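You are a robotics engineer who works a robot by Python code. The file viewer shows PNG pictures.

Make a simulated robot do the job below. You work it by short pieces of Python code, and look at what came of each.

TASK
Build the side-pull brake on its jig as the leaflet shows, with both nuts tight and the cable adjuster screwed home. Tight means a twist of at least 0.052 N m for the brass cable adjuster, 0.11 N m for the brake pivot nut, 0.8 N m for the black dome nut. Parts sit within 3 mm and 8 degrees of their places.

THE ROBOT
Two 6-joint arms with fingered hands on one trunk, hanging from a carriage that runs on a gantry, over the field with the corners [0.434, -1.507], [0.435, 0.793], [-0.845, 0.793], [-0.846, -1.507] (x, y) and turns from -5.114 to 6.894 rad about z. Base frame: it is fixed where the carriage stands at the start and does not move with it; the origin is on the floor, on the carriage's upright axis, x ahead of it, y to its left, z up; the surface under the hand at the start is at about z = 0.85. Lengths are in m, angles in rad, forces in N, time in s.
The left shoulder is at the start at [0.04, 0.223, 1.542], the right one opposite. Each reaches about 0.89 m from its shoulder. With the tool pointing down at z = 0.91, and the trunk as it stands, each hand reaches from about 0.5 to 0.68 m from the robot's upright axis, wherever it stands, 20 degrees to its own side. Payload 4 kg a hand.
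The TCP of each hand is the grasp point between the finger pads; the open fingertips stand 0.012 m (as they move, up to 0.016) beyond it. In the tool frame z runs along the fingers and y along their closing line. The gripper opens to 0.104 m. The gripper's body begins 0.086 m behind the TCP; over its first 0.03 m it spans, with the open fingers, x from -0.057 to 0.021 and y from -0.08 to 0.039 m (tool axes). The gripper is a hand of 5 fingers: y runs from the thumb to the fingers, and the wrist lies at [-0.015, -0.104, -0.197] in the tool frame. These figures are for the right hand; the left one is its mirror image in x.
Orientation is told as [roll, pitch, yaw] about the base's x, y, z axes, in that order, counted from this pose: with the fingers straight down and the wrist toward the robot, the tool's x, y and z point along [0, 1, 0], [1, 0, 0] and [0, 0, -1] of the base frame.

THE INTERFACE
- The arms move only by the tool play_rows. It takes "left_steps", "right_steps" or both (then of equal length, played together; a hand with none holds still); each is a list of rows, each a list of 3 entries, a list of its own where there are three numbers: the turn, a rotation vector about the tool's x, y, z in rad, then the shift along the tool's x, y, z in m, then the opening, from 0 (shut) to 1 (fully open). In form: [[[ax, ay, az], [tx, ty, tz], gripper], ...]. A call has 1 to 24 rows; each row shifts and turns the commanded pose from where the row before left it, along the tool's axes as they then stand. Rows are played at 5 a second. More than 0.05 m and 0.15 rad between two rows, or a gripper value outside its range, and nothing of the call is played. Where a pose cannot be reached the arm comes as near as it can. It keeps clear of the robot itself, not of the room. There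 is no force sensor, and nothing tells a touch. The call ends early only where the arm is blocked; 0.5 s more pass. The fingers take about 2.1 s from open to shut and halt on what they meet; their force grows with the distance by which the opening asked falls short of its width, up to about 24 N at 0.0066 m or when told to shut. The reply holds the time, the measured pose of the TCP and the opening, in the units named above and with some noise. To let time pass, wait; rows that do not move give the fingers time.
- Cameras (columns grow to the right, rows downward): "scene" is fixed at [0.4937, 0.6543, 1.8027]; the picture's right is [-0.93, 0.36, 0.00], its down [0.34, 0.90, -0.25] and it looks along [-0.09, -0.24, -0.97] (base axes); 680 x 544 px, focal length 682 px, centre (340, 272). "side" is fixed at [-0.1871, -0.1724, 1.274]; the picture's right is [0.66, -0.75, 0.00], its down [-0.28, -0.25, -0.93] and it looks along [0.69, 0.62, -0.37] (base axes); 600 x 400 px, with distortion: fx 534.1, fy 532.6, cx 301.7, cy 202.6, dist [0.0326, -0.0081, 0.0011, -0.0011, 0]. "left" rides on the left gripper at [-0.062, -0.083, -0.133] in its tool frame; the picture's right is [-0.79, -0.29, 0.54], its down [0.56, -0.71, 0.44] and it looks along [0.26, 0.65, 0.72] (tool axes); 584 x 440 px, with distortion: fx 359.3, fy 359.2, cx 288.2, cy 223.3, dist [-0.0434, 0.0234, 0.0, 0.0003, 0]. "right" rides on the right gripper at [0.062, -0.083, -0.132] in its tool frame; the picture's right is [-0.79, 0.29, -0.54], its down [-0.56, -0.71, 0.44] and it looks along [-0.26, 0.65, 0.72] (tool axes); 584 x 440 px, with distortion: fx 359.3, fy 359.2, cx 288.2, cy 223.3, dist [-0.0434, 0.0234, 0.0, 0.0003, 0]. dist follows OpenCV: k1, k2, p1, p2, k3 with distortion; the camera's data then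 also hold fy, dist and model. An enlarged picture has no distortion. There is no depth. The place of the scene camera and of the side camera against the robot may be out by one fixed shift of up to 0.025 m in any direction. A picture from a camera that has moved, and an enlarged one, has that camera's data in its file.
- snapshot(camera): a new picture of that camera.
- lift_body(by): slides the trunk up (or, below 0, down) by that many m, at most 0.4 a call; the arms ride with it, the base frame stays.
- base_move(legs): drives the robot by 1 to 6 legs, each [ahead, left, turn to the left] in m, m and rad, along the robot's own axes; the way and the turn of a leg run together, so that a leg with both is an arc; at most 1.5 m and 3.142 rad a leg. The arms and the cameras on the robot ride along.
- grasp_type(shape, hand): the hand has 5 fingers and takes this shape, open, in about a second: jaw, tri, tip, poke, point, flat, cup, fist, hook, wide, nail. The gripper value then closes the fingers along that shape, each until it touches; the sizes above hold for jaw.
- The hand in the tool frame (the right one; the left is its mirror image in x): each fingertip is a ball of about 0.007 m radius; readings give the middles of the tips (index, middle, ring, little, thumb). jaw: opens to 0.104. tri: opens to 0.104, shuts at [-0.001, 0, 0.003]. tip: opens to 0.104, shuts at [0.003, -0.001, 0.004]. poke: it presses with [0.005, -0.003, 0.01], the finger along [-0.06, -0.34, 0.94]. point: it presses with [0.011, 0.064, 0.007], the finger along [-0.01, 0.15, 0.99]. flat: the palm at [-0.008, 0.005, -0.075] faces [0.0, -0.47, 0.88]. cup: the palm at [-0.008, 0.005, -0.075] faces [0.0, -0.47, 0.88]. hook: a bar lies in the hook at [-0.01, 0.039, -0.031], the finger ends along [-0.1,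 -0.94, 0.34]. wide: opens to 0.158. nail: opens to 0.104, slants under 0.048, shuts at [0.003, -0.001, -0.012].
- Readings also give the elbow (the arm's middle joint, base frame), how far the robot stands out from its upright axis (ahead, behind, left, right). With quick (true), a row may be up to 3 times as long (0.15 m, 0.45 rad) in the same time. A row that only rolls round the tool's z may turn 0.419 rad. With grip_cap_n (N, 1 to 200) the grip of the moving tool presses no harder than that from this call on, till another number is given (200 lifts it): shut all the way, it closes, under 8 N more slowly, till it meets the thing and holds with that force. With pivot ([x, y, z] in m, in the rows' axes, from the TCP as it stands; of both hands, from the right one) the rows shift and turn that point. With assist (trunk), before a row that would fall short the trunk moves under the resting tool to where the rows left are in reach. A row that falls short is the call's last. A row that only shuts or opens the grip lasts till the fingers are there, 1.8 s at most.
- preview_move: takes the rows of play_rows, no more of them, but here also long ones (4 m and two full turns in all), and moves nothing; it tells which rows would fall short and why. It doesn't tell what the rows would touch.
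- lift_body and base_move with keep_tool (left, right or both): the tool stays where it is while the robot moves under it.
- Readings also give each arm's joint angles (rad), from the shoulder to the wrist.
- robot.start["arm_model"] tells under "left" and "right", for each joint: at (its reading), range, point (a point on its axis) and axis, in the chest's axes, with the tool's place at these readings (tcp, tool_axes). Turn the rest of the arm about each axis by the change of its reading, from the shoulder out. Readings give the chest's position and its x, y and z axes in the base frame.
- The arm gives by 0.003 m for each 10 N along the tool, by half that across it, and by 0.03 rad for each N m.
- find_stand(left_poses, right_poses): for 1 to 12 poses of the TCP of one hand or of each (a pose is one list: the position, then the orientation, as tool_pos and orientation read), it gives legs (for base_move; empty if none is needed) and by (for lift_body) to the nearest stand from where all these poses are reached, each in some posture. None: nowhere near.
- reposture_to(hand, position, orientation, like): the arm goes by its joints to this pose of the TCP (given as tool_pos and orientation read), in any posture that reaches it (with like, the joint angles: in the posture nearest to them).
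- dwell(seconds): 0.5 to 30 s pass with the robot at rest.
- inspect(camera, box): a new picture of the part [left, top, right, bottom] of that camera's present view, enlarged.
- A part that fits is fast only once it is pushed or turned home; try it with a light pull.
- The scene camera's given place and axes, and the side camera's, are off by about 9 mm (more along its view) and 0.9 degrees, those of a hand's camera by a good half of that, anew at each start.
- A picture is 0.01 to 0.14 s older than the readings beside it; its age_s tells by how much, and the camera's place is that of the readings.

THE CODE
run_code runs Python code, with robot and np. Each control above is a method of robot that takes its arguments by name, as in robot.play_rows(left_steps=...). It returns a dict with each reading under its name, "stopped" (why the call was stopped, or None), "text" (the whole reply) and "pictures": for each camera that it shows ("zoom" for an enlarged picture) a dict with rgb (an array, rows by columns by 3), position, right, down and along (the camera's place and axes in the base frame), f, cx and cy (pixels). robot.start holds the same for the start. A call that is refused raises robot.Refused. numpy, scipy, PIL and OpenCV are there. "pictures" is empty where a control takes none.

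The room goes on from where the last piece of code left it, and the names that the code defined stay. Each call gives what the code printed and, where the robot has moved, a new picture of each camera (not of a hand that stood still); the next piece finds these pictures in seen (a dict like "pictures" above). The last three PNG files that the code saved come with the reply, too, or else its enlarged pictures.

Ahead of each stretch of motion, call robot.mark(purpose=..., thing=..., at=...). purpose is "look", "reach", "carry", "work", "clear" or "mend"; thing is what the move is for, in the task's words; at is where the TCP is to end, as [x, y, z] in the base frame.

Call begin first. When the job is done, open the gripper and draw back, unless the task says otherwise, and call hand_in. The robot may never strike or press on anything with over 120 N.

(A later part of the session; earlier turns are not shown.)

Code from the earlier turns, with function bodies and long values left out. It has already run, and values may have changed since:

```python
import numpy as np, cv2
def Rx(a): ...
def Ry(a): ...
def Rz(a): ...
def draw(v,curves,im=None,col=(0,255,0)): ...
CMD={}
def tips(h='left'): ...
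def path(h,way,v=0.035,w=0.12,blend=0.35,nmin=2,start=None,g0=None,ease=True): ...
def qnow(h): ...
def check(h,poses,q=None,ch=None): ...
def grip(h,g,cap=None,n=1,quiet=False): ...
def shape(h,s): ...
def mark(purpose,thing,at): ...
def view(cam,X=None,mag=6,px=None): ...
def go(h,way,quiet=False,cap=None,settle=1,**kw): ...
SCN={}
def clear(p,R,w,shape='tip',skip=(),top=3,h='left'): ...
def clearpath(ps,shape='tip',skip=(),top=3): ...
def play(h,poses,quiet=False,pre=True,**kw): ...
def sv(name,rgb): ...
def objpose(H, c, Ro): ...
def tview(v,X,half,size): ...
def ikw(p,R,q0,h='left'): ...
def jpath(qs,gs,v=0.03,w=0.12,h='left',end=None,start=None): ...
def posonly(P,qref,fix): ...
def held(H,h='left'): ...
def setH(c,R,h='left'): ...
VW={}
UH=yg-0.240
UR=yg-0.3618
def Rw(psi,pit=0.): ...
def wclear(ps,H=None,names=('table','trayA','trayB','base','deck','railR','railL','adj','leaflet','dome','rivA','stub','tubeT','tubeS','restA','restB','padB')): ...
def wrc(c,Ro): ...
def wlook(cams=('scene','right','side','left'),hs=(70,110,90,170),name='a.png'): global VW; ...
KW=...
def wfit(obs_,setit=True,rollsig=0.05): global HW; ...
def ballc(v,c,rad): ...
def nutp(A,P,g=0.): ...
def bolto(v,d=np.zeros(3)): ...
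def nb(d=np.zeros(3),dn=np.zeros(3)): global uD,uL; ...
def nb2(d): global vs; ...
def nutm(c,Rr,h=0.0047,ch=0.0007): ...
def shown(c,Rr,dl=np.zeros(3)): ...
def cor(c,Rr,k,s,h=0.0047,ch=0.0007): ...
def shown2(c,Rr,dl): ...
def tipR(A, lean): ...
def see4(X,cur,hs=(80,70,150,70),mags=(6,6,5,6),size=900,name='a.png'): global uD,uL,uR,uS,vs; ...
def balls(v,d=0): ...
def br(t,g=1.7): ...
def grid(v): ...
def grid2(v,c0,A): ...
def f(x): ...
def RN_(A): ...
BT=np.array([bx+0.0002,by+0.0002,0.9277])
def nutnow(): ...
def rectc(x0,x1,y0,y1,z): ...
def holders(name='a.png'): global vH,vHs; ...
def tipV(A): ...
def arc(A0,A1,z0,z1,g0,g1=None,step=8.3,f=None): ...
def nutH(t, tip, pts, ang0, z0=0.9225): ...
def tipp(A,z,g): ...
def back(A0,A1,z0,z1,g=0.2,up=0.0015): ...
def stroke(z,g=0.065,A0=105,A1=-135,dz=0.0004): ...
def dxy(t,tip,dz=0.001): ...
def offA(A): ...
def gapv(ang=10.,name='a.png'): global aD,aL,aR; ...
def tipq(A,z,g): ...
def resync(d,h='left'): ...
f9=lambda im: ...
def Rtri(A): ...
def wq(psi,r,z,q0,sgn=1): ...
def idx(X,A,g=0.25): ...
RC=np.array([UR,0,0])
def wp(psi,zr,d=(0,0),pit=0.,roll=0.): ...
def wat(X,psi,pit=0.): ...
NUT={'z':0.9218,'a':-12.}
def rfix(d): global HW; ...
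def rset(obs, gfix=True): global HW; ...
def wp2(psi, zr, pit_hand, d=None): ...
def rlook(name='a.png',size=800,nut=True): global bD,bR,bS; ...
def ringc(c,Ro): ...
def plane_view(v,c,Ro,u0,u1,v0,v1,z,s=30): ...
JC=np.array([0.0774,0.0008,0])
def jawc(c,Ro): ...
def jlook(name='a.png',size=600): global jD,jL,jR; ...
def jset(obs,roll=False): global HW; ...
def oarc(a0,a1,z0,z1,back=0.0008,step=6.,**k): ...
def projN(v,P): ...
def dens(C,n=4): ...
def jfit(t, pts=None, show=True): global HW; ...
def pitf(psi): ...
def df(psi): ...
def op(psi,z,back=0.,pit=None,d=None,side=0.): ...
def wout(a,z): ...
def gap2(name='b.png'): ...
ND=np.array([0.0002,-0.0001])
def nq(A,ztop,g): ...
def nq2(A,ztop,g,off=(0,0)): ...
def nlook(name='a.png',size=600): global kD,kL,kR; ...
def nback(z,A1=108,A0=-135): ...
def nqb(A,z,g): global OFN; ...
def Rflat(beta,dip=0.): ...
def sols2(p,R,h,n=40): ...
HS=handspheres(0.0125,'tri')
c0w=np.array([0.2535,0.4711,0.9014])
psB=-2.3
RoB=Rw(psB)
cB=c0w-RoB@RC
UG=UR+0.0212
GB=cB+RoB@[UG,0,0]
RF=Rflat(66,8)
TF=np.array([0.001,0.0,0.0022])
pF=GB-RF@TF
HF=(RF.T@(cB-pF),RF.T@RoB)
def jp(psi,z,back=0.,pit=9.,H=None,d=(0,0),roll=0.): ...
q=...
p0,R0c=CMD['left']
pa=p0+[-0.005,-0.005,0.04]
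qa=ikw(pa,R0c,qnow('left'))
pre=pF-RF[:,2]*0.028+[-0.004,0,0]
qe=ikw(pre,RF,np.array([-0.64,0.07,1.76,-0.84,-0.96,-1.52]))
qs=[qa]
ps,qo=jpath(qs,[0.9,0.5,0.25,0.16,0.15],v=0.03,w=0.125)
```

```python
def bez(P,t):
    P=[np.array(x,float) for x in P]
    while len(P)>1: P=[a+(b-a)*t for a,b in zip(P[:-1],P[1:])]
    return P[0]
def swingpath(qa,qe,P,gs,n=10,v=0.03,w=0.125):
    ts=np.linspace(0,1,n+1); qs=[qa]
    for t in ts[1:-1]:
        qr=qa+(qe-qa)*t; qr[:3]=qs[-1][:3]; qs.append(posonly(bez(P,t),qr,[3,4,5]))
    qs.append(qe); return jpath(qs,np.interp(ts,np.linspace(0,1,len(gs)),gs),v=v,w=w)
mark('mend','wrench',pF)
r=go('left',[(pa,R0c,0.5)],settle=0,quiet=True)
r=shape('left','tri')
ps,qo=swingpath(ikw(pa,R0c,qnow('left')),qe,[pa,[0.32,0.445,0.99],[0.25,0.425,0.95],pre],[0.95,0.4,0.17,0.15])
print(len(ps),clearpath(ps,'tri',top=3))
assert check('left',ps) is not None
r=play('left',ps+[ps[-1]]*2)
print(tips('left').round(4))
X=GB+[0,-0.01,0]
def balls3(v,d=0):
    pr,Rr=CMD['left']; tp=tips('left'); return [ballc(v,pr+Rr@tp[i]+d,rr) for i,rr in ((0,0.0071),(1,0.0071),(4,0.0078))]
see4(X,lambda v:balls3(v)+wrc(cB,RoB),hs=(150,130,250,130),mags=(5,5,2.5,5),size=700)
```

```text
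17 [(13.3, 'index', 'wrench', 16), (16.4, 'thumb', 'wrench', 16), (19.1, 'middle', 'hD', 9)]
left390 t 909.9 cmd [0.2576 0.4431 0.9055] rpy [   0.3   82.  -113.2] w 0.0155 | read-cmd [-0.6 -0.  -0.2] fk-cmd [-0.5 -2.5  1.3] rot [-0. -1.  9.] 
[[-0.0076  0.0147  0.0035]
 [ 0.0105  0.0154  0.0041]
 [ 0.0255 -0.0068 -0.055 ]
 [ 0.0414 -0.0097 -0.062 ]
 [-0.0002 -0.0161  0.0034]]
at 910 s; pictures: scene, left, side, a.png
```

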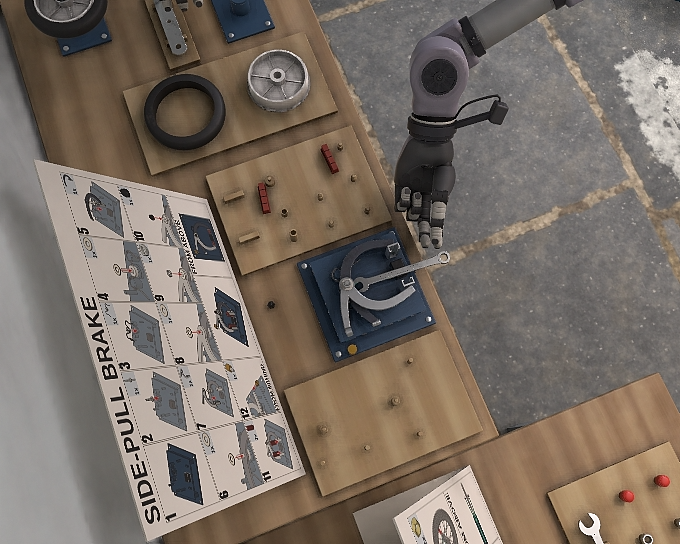

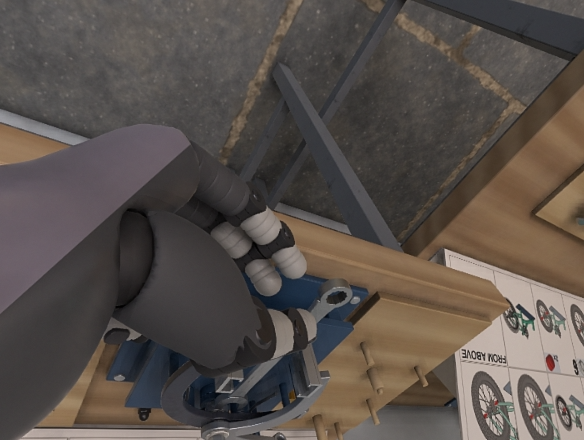

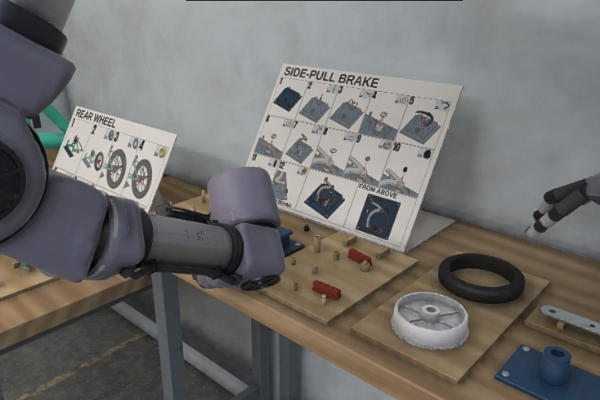

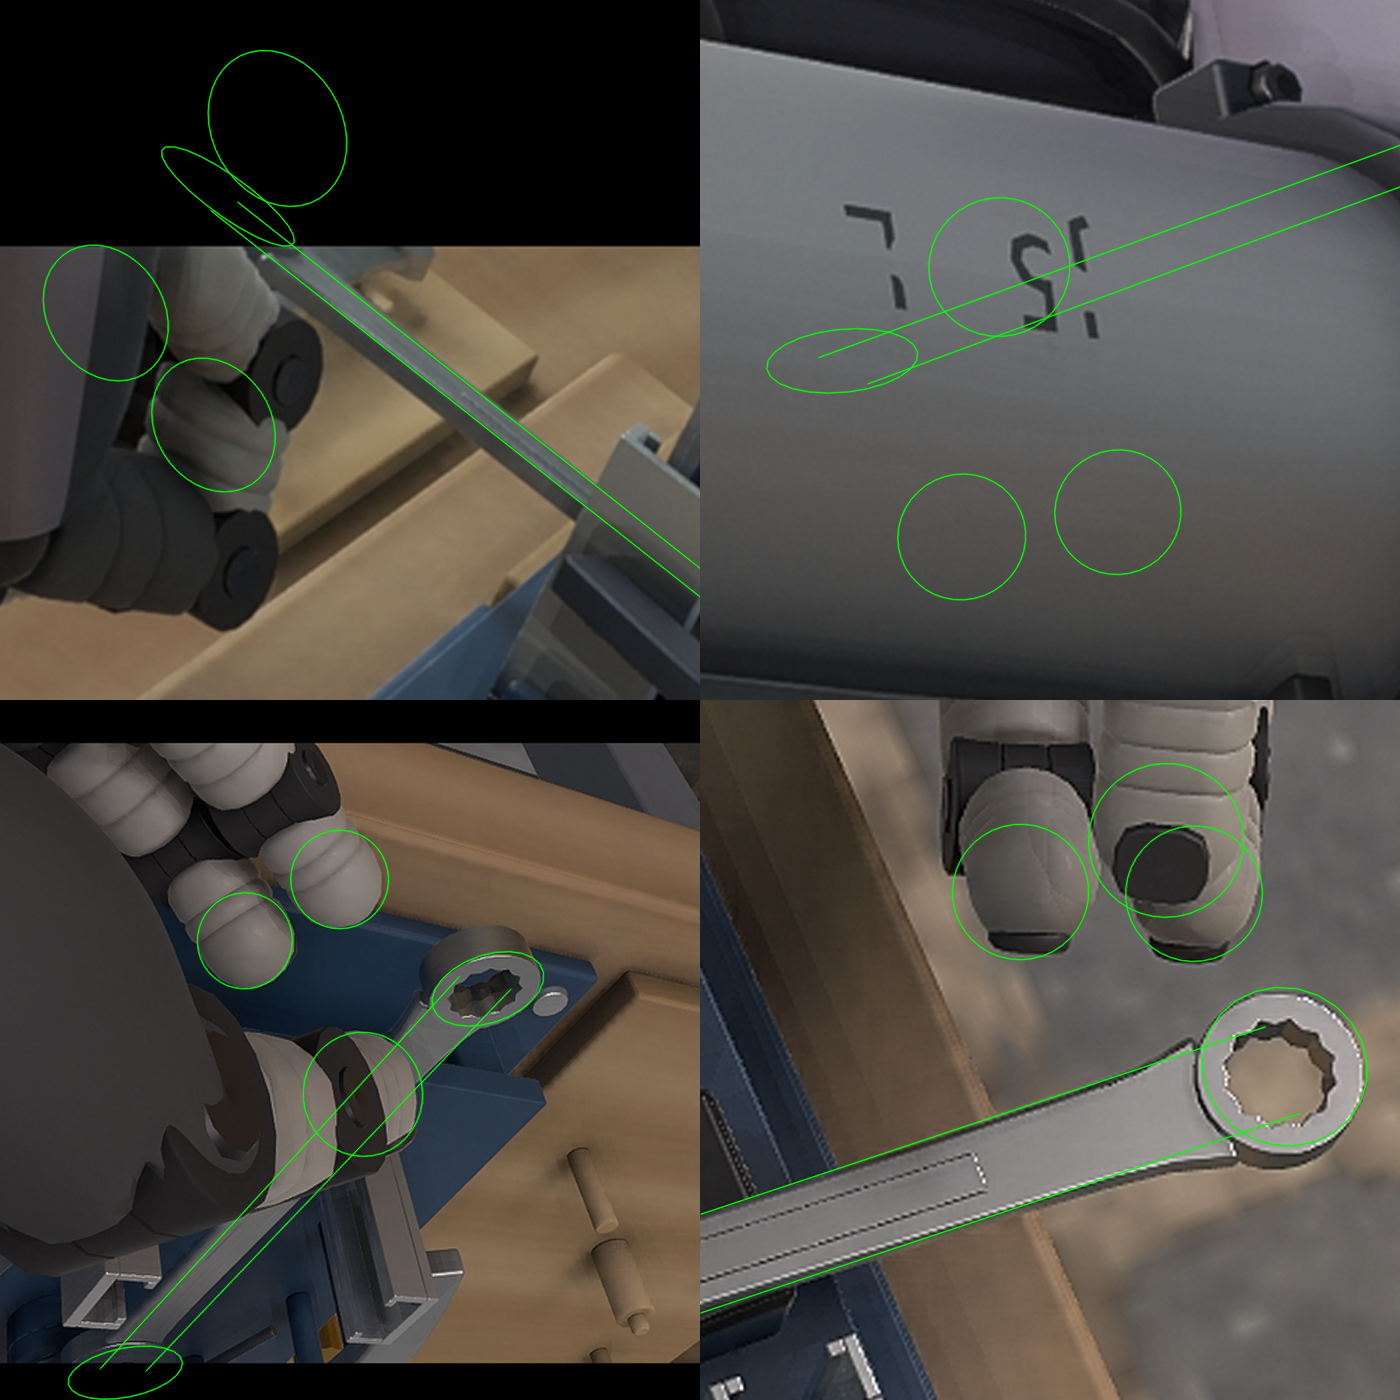

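```python
r=go('left',[(pF+[0.0004,0,0],RF,0.12)],v=0.008,settle=1)
X=GB; see4(X,lambda v:balls3(v)+wrc(cB,RoB),hs=(150,130,250,130),mags=(5,5,2.5,5),size=600,name='b.png')
r=grip('left',0.0,cap=200)
print(tips('left').round(4))
see4(X,lambda v:balls3(v)+wrc(cB,RoB),hs=(150,130,250,130),mags=(5,5,2.5,5),size=700)
```

```text
left391 t 911.4 cmd [0.2733 0.4687 0.9017] rpy [   0.3   81.9 -113.2] w 0.0127 | read-cmd [-1.8 -1.3  0.3] fk-cmd [-1.4 -2.2  1.7] rot [-2.  0.  9.] 
left392 t 912.9 cmd [0.2733 0.4687 0.9017] rpy [   0.2   81.9 -113.3] w 0.0 | read-cmd [-1.7 -1.3  0.3] fk-cmd [-1.4 -2.2  1.7] rot [-2.  0.  9.] 
[[-0.0062  0.007   0.0031]
 [ 0.0101  0.0061  0.0038]
 [ 0.0257 -0.0064 -0.0614]
 [ 0.0429 -0.0097 -0.0655]
 [ 0.0011 -0.006   0.0023]]
at 913 s; pictures: scene, left, side, b.png, a.png
```

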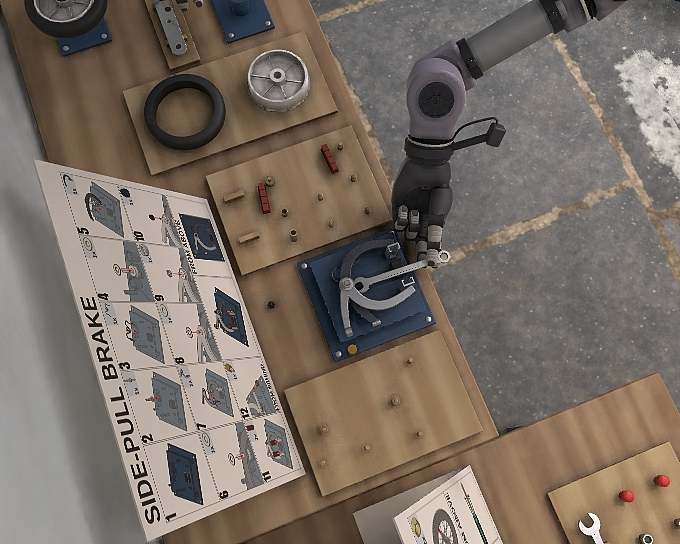

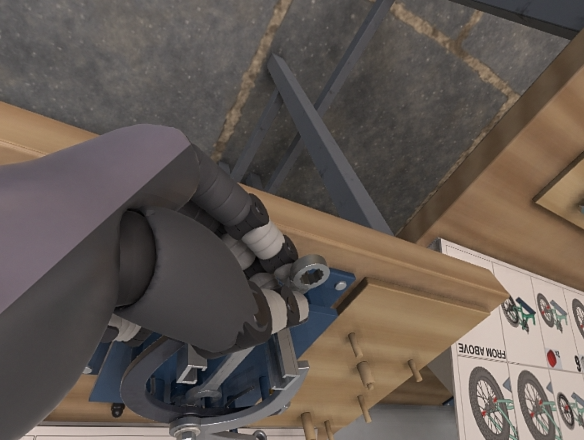

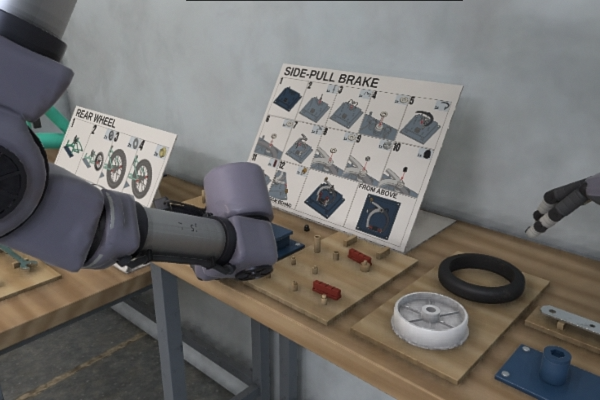

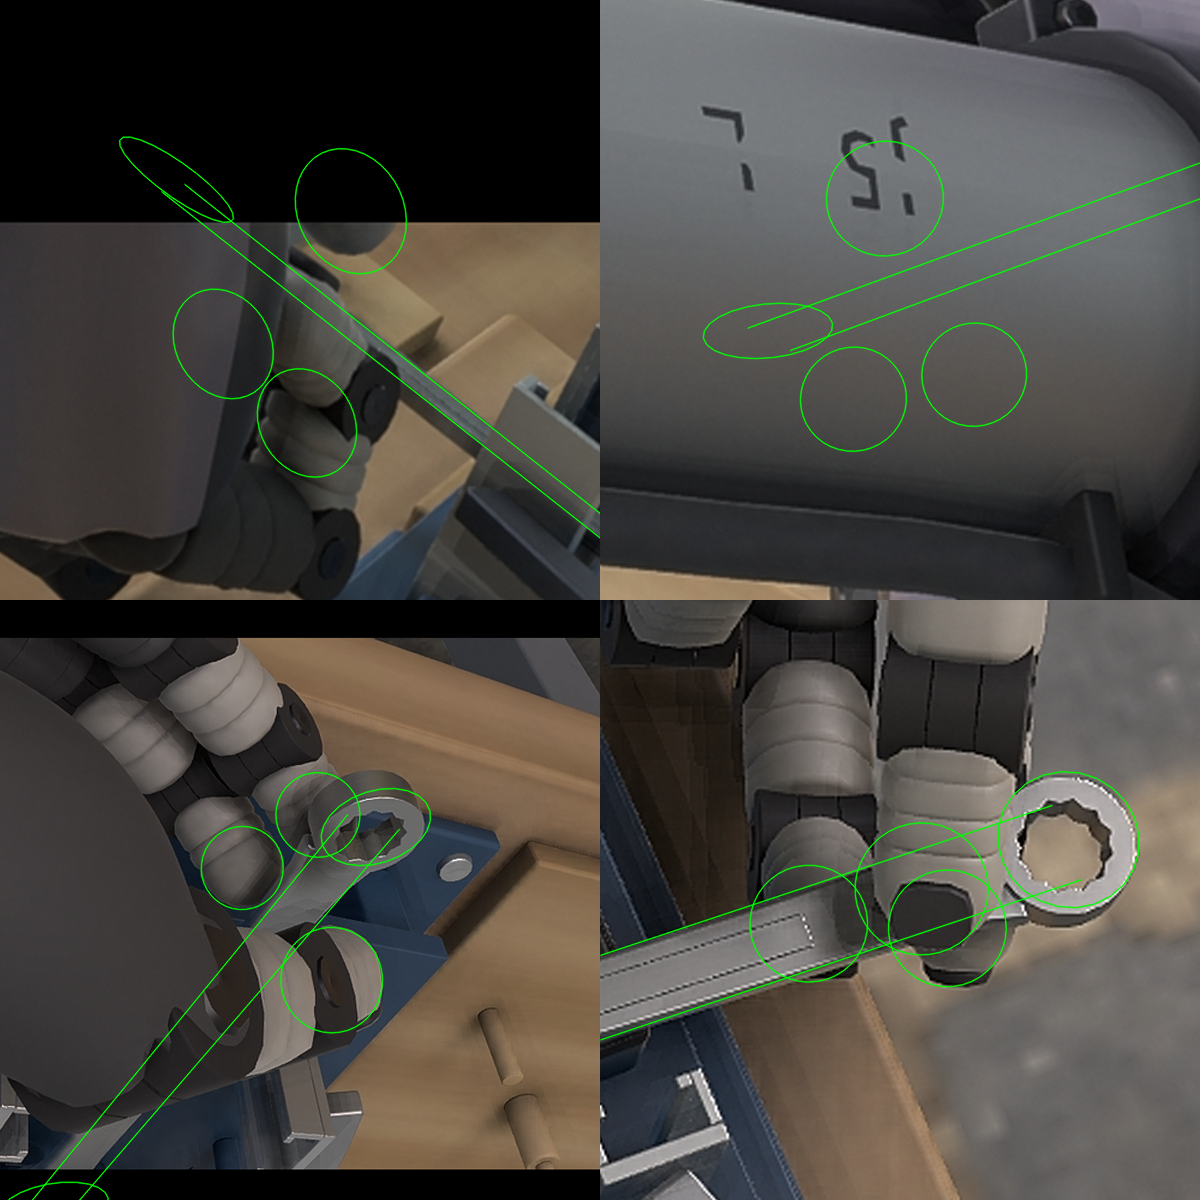

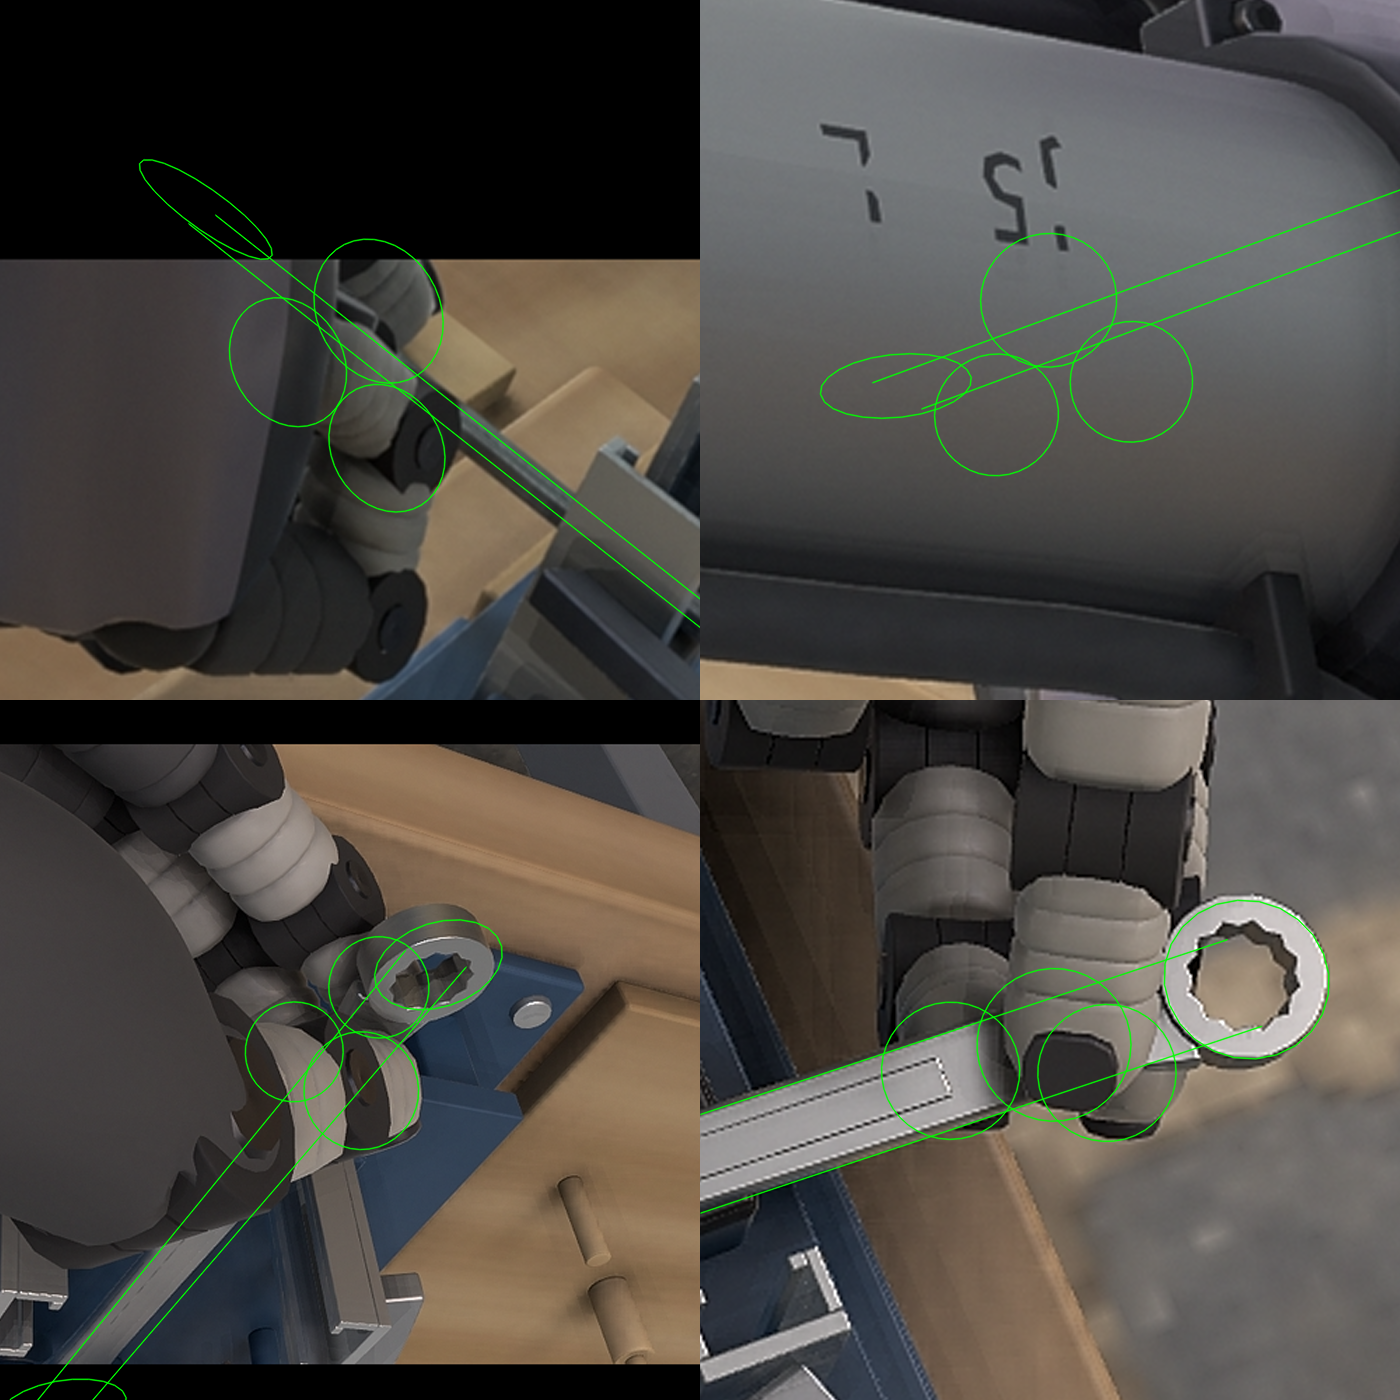

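```python
HW=setH(cB,RoB@Rx(np.radians(-6)))
p,R=CMD['left']
mark('carry','wrench',jp(-30,0.9205,pit=12)[0])
r=go('left',[(p+[-0.003,0,0.002],R,0.),(p+[-0.008,-0.001,0.007],R,0.),(p+[-0.009,-0.002,0.028],R,0.)],v=0.007)
print(tips('left')[[0,1,4]].round(4))
wlook(hs=(70,90,70,110))
```

```text
left393 t 914.7 cmd [0.2643 0.4667 0.9297] rpy [   0.1   81.9 -113.4] w 0.0 | read-cmd [-2.1 -0.2 -0.9] fk-cmd [-2.8 -2.1  0.1] rot [-2.  1.  9.] 
[[-0.0062  0.007   0.0031]
 [ 0.0101  0.0061  0.0038]
 [ 0.0011 -0.006   0.0023]]
at 915 s; pictures: scene, left, side, a.png
```

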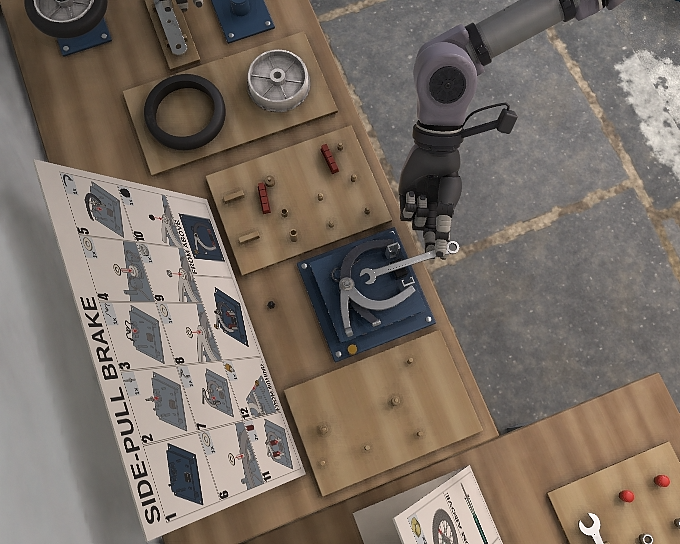

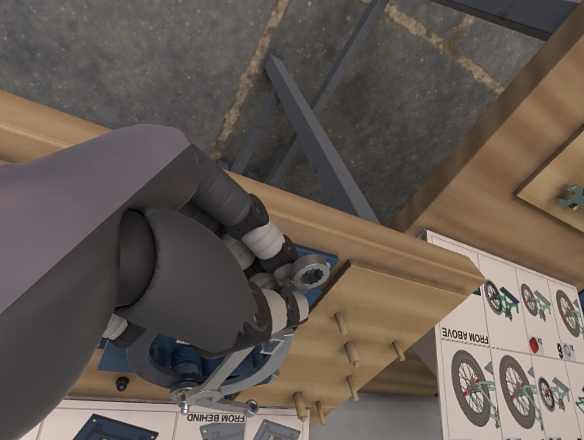

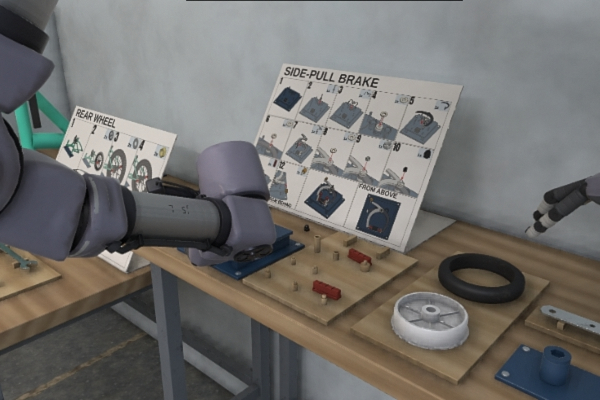

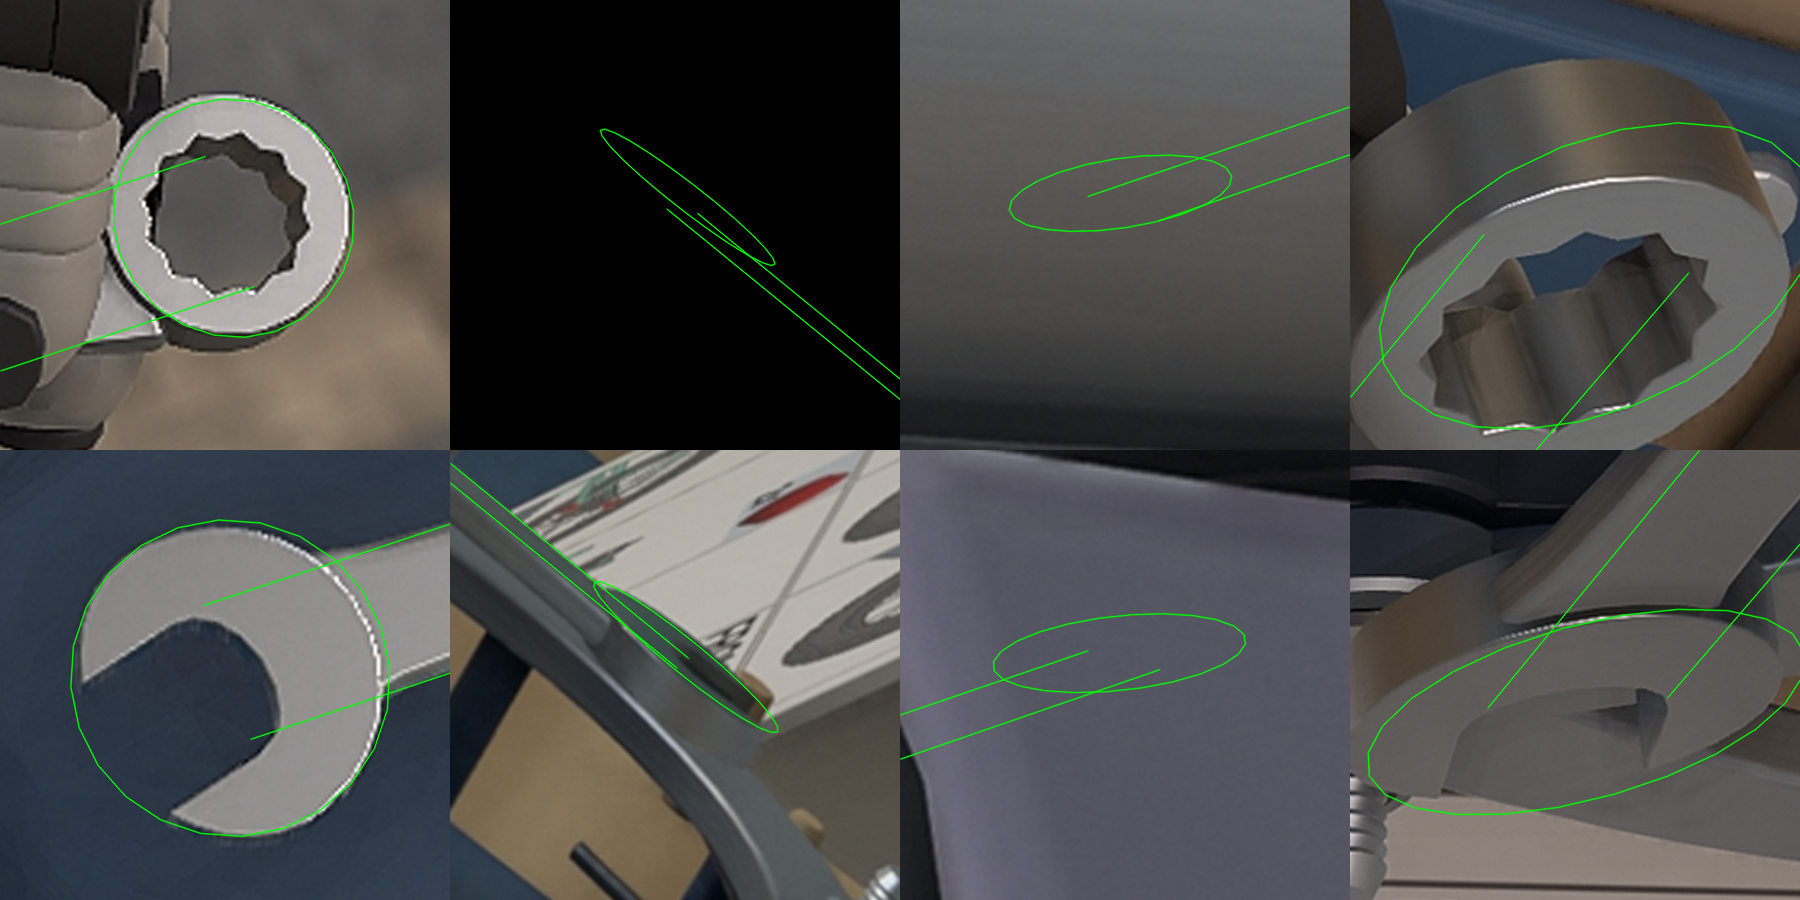

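```python
wfit([(VW['r','scene'],227,215,'ring'),(VW['o','scene'],83,231,'tm'),(VW['o','scene'],173,364,'tp'),(VW['o','right'],228,207,'head')],rollsig=0.02)
def jp(psi,z,back=0.,pit=12.,d=(0,0),roll=0.,side=0.):
    Ro=Rz(np.radians(psi+15))@Ry(np.radians(pit))@Rx(np.radians(roll))@Rz(np.radians(-15)); f=np.radians(psi+15); e=np.array([np.cos(f),np.sin(f),0]); n=np.array([-e[1],e[0],0])
    X=np.array([BT[0]+ND[0]+d[0],BT[1]+ND[1]+d[1],z])-back*e+side*n
    p,R=objpose(HW,X-Ro@JC,Ro); return (p,R,0.0)
w=[jp(-12,0.931,back=0.024,pit=7),jp(-29,0.9255,back=0.014)]
ps=path('left',w,v=0.015,w=0.07)
print(len(ps),clearpath(ps,'tri',skip=('wrench','ring'),top=3),wclear(ps,names=('hD','hL','hub','bolt','lt1','lt2','lt3','lt4','lt5','lt6','lt7')))
print(clear(*jp(-29,0.9205)[:2],0.002,'tri',skip=('wrench','ring')))
r=go('left',w,v=0.015,w=0.07)
def jlook(name='a.png',size=600):
    global jR,jS,jL
    Nc=np.array([BT[0]+ND[0],BT[1]+ND[1],NUT['z']])
    c,Ro=held(HW); X=(c+Ro@[UH,0,0]+Nc)/2
    jR,jS,jL=[tview(view(cm,X,m),X,h_,size) for cm,m,h_ in (('right',6,95),('scene',6,95),('left',6,140))]
    cur=lambda v:jawc(c,Ro)+nutm(Nc,Rz(np.radians(NUT['a'])),ch=0.00055)[:2]
    sv(name,np.vstack([np.hstack([draw(br(t,1.4),[]) for t in (jR,jS,jL)]),np.hstack([draw(br(t,1.4),cur(t)) for t in (jR,jS,jL)])]))
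jlook()
```

```text
res [ 0.1 -0.   0.5 -0.   0.4 -0.4  0.8  0.6] shift mm [ 0.2 -0.  -0.6] rot deg [-0.   0.   0.5]
head [0.3664 0.4648 0.9287] ring [0.2447 0.4687 0.9288] grip [0.292  0.4672 0.9288] pitch 0.1 psi -1.8
HW [ 0.0251 -0.0007  0.0118]
10 [(15.7, 'middle', 'hL', 7), (17.6, 'middle', 'lt7', 8), (24.2, 'middle', 'lt6', 9)] [(5.8, 'lt1', 9), (6.1, 'bolt', 9), (6.7, 'hub', 9), (10.3, 'lt2', 9), (13.9, 'hL', 1), (17.8, 'lt3', 9)]
[(3.8, 'middle', 'hL'), (5.7, 'middle', 'lt7'), (10.9, 'middle', 'lt6')]
left394 t 917.1 cmd [0.2909 0.5142 0.9474] rpy [-49.6  74.8 169.5] w 0.0 | read-cmd [-2.5 -0.6  1. ] fk-cmd [-2.1 -1.5  0.9] rot [-6.  0.  1.]
at 917 s; pictures: scene, left, side, a.png
```

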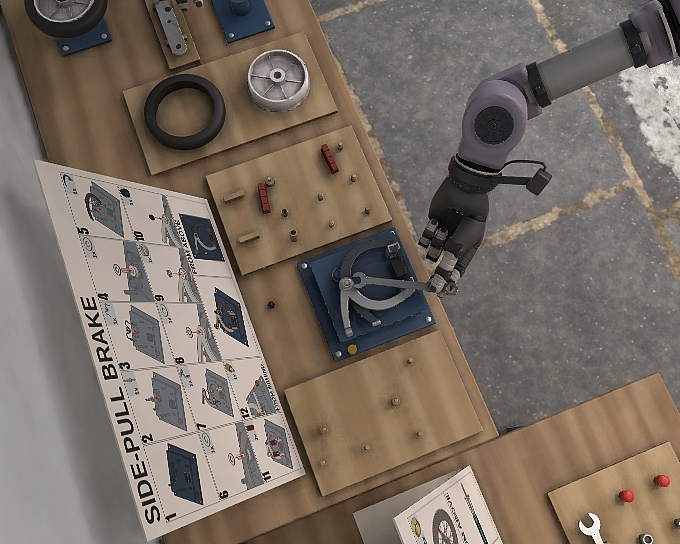

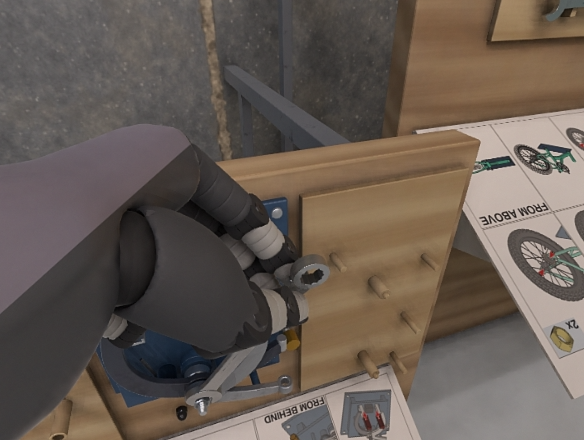

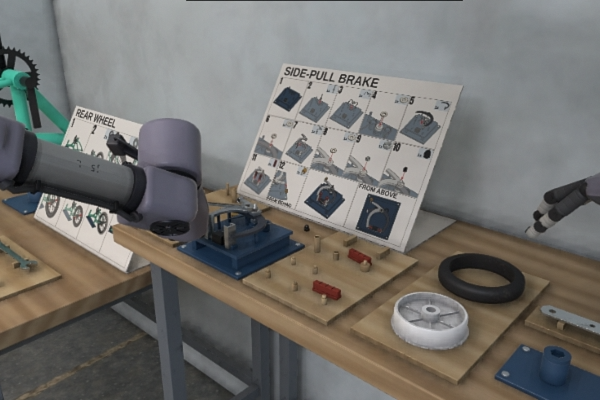

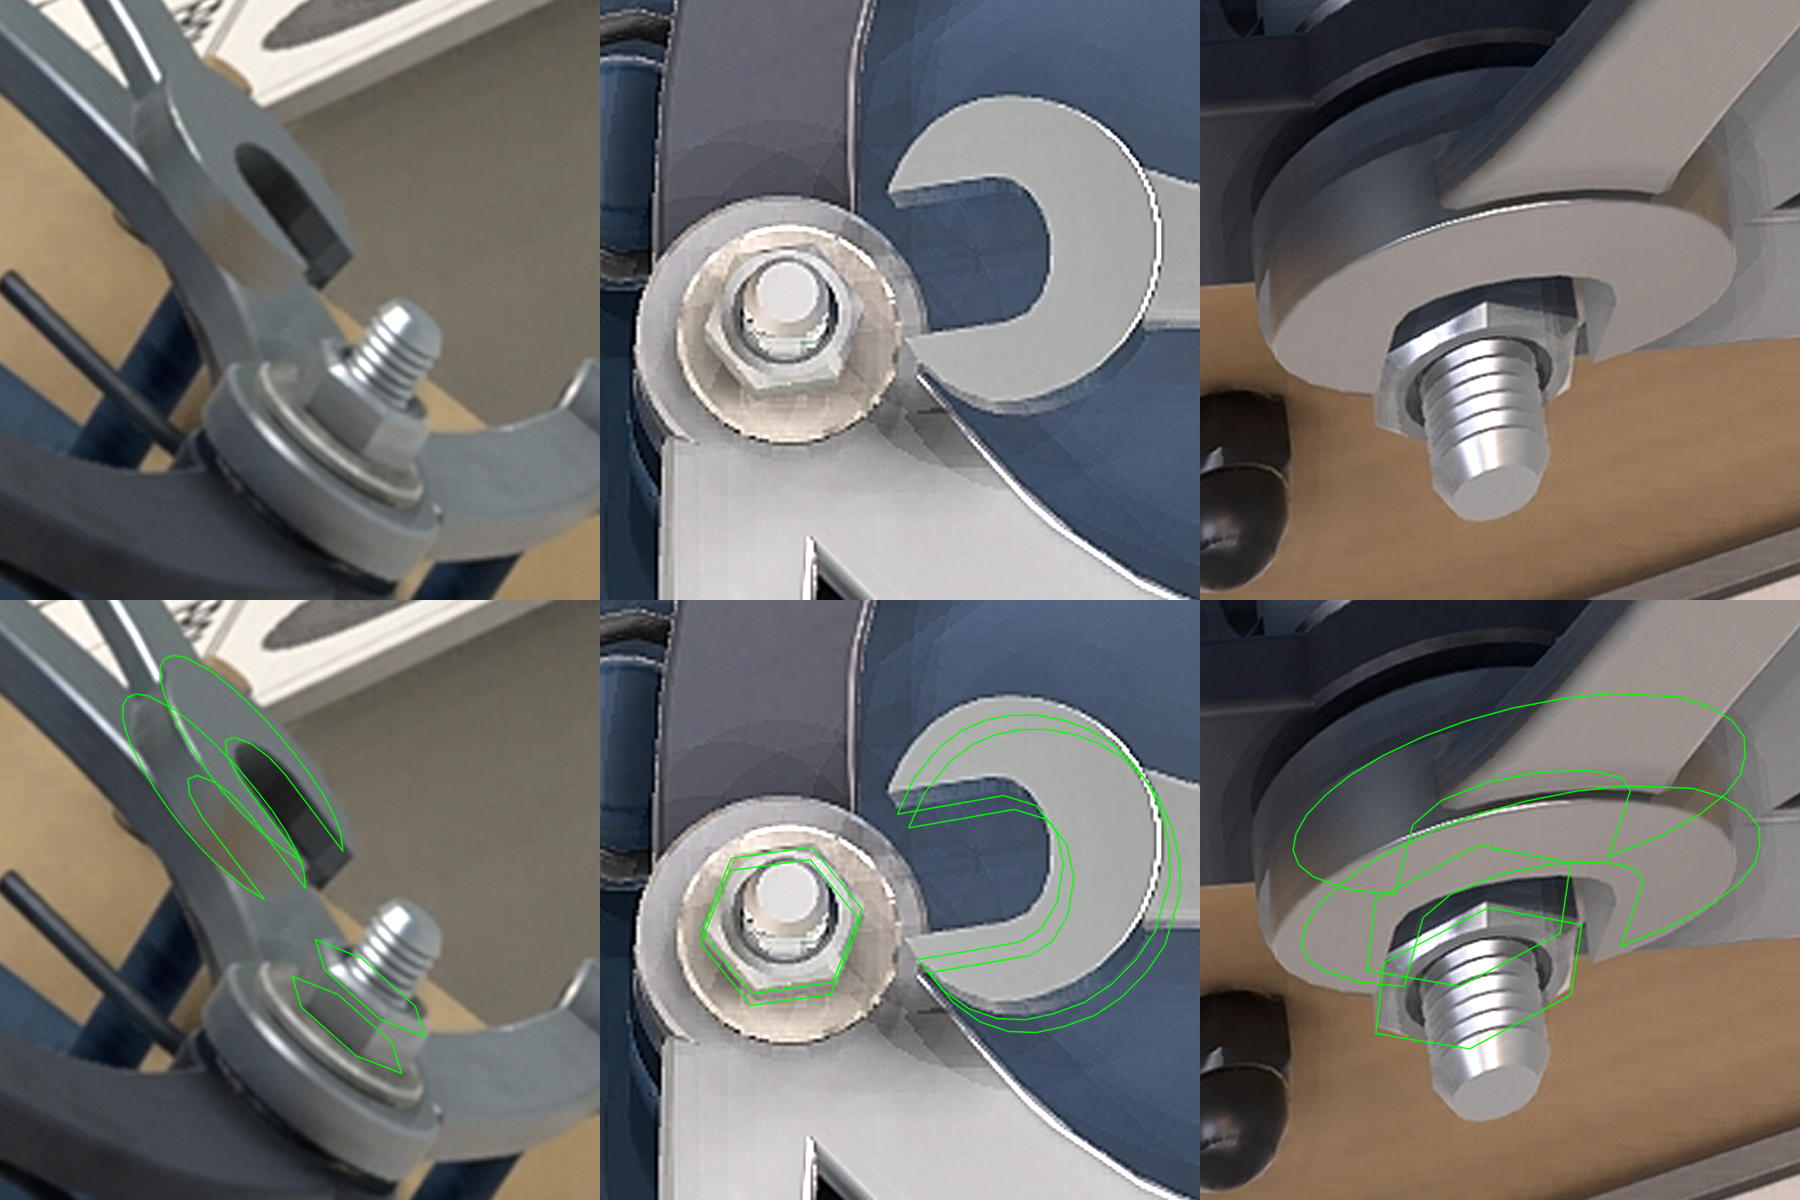

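```python
GU=UG
jset([(jS,289,195,'tm'),(jS,305,345,'tp'),(jR,353,251,'tp'),(jR,305,268,'tm')])
w=[jp(-29,0.9215,back=0.010),jp(-29,0.9207,back=0.005),jp(-29,0.9206,back=0.0008)]
mark('work','pivot nut',w[-1][0])
r=go('left',w,v=0.0028)
print(tips('left')[[0,1,4]].round(4))
jlook()
```

```text
res [-3.3  2.7 -0.1 -1.6 -4.9  2.7  1.6 -5.1  0.1] dpitch,dyaw,droll [-0.3 -0.5  0. ] slide 0.89 JC [0.382  0.4646 0.9259] pitch 11.2 psi -29.8
left395 t 919.2 cmd [0.3029 0.5114 0.9427] rpy [-51.7  74.9 168. ] w 0.0 | read-cmd [-1.1  0.2  0.1] fk-cmd [-1.2 -1.6  1.3] rot [-1. -7.  3.] 
[[-0.0062  0.007   0.0031]
 [ 0.01    0.0061  0.0033]
 [-0.0001 -0.0052  0.0024]]
at 919 s; pictures: scene, left, side, a.png
```

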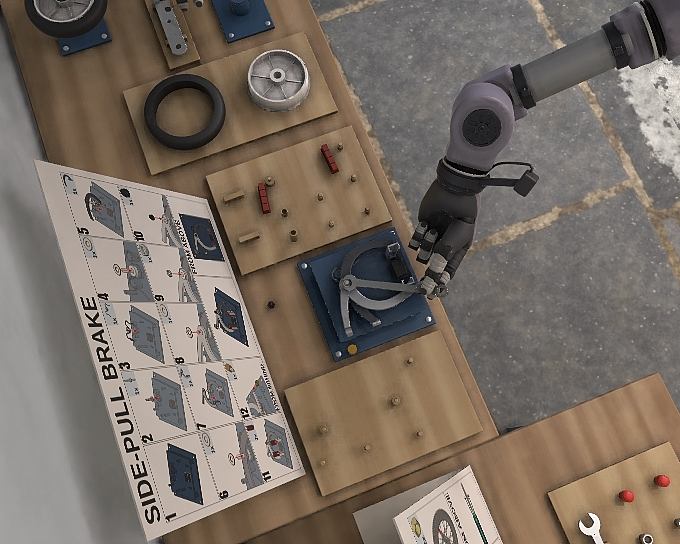

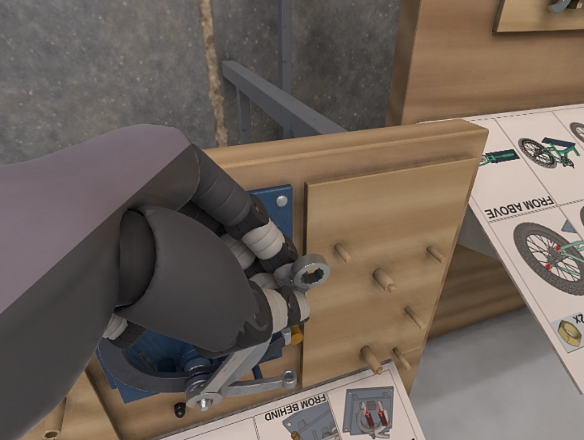

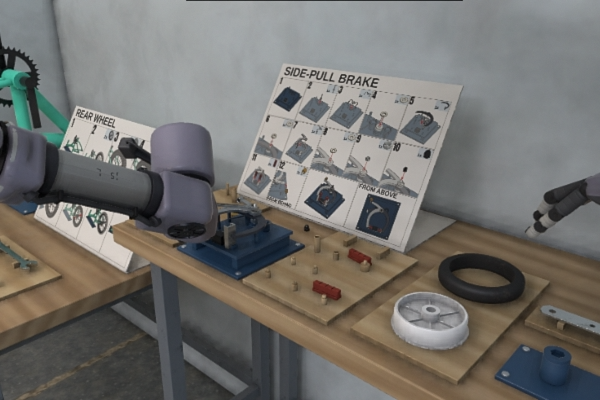

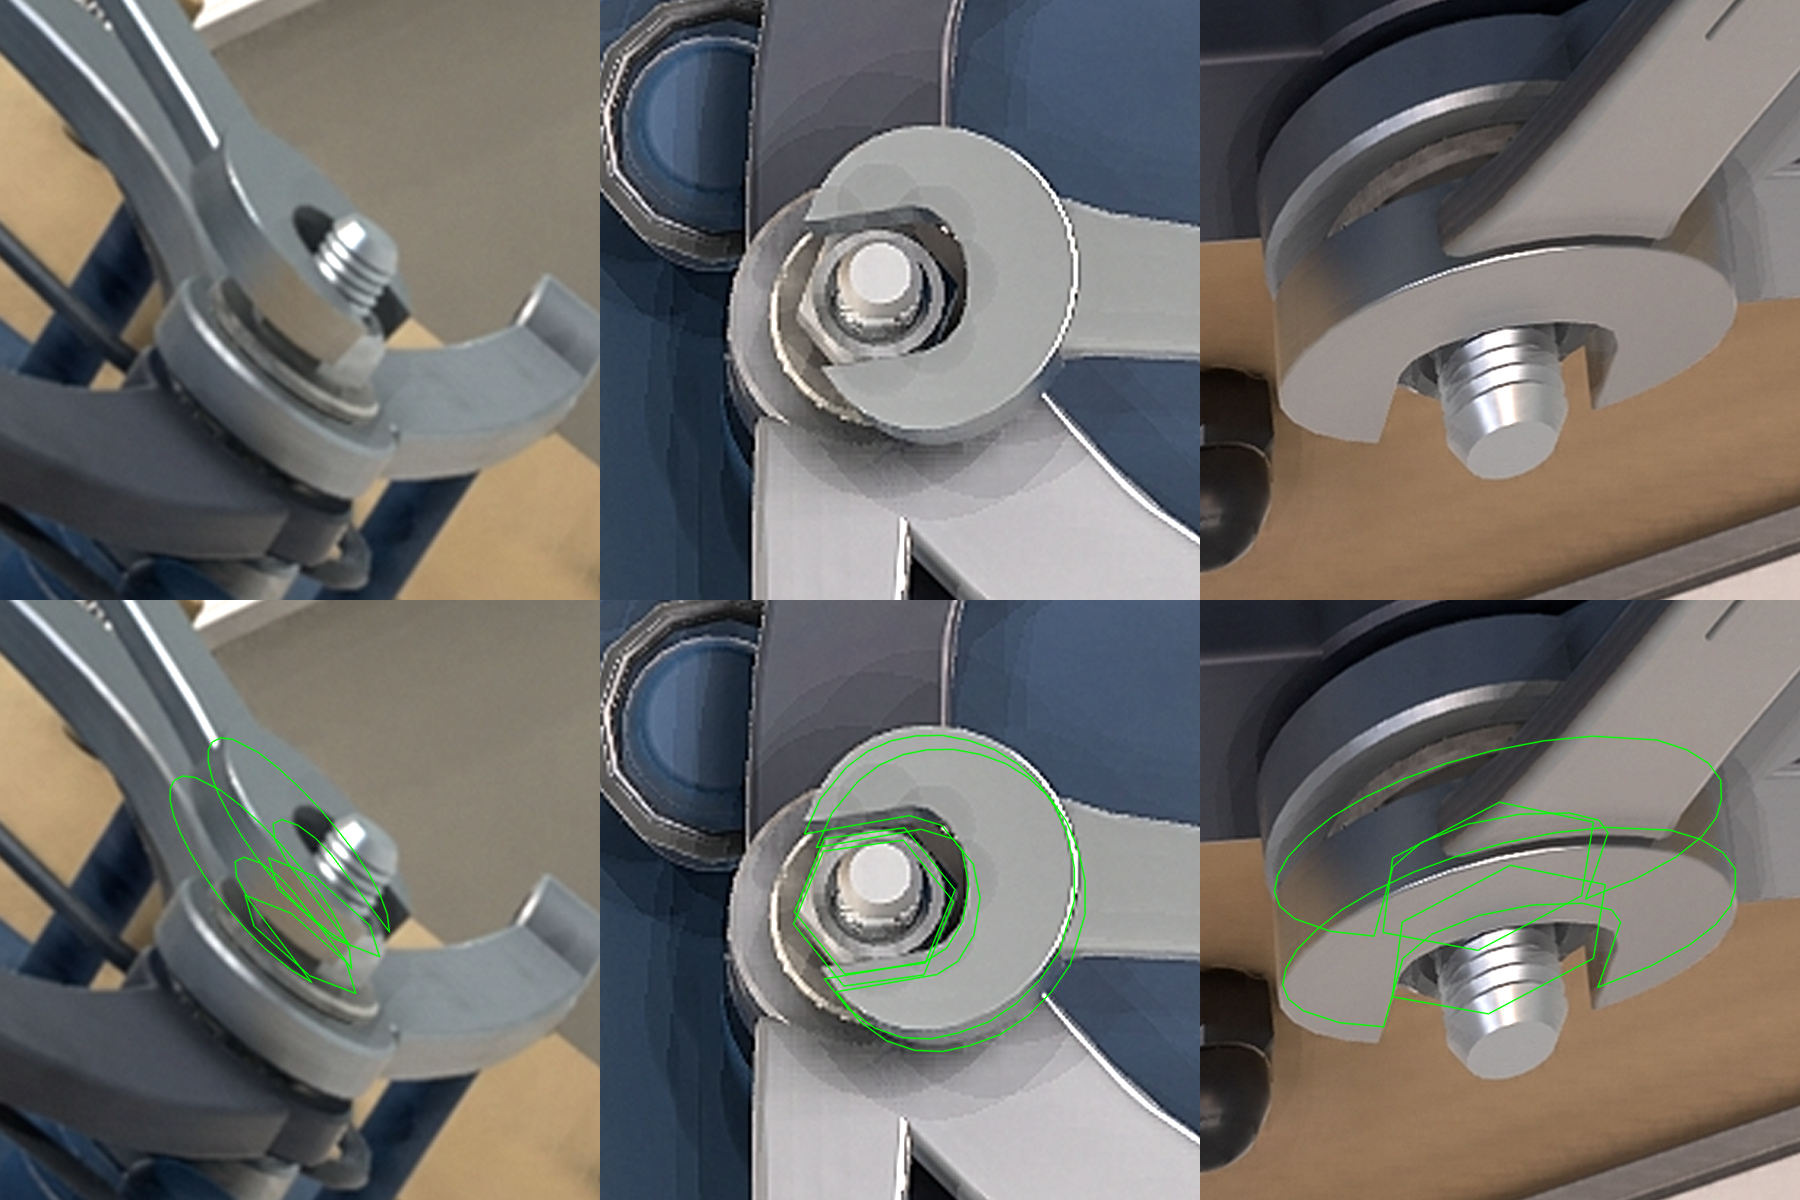

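```python
r=go('left',[jp(-29,0.9190,back=0.0004)],v=0.001,settle=1)
def wang():
    # handle direction and ring position from the overhead camera
    c,Ro=held(HW); Xr=c+Ro@KW['ring']; return tview(view('scene',Xr,6),Xr,110,450)
fk0=r
jlook('b.png')
r=play('left',[jp(a,0.9190,back=0.0004) for a in (-30.5,-32.5,-34.5,-36,-37,-37)])
print(tips('left')[[0,1,4]].round(4))
jlook()
```

```text
left396 t 920.2 cmd [0.3033 0.5113 0.9411] rpy [-51.8  74.9 168.1] w 0.0 | read-cmd [-3.3  1.3  0.8] fk-cmd [-1.7 -1.1  1.5] rot [-1. -7.  6.] 
left397 t 921.5 cmd [0.311  0.5236 0.9411] rpy [-51.6  74.9 160.3] w 0.0 | read-cmd [-1.3  0.7  0.8] fk-cmd [-1.9 -1.1  0.8] rot [-3. -7.  6.] 
[[-0.0062  0.007   0.0031]
 [ 0.01    0.0061  0.0033]
 [-0.0001 -0.0052  0.0024]]
at 922 s; pictures: scene, left, side, b.png, a.png
```

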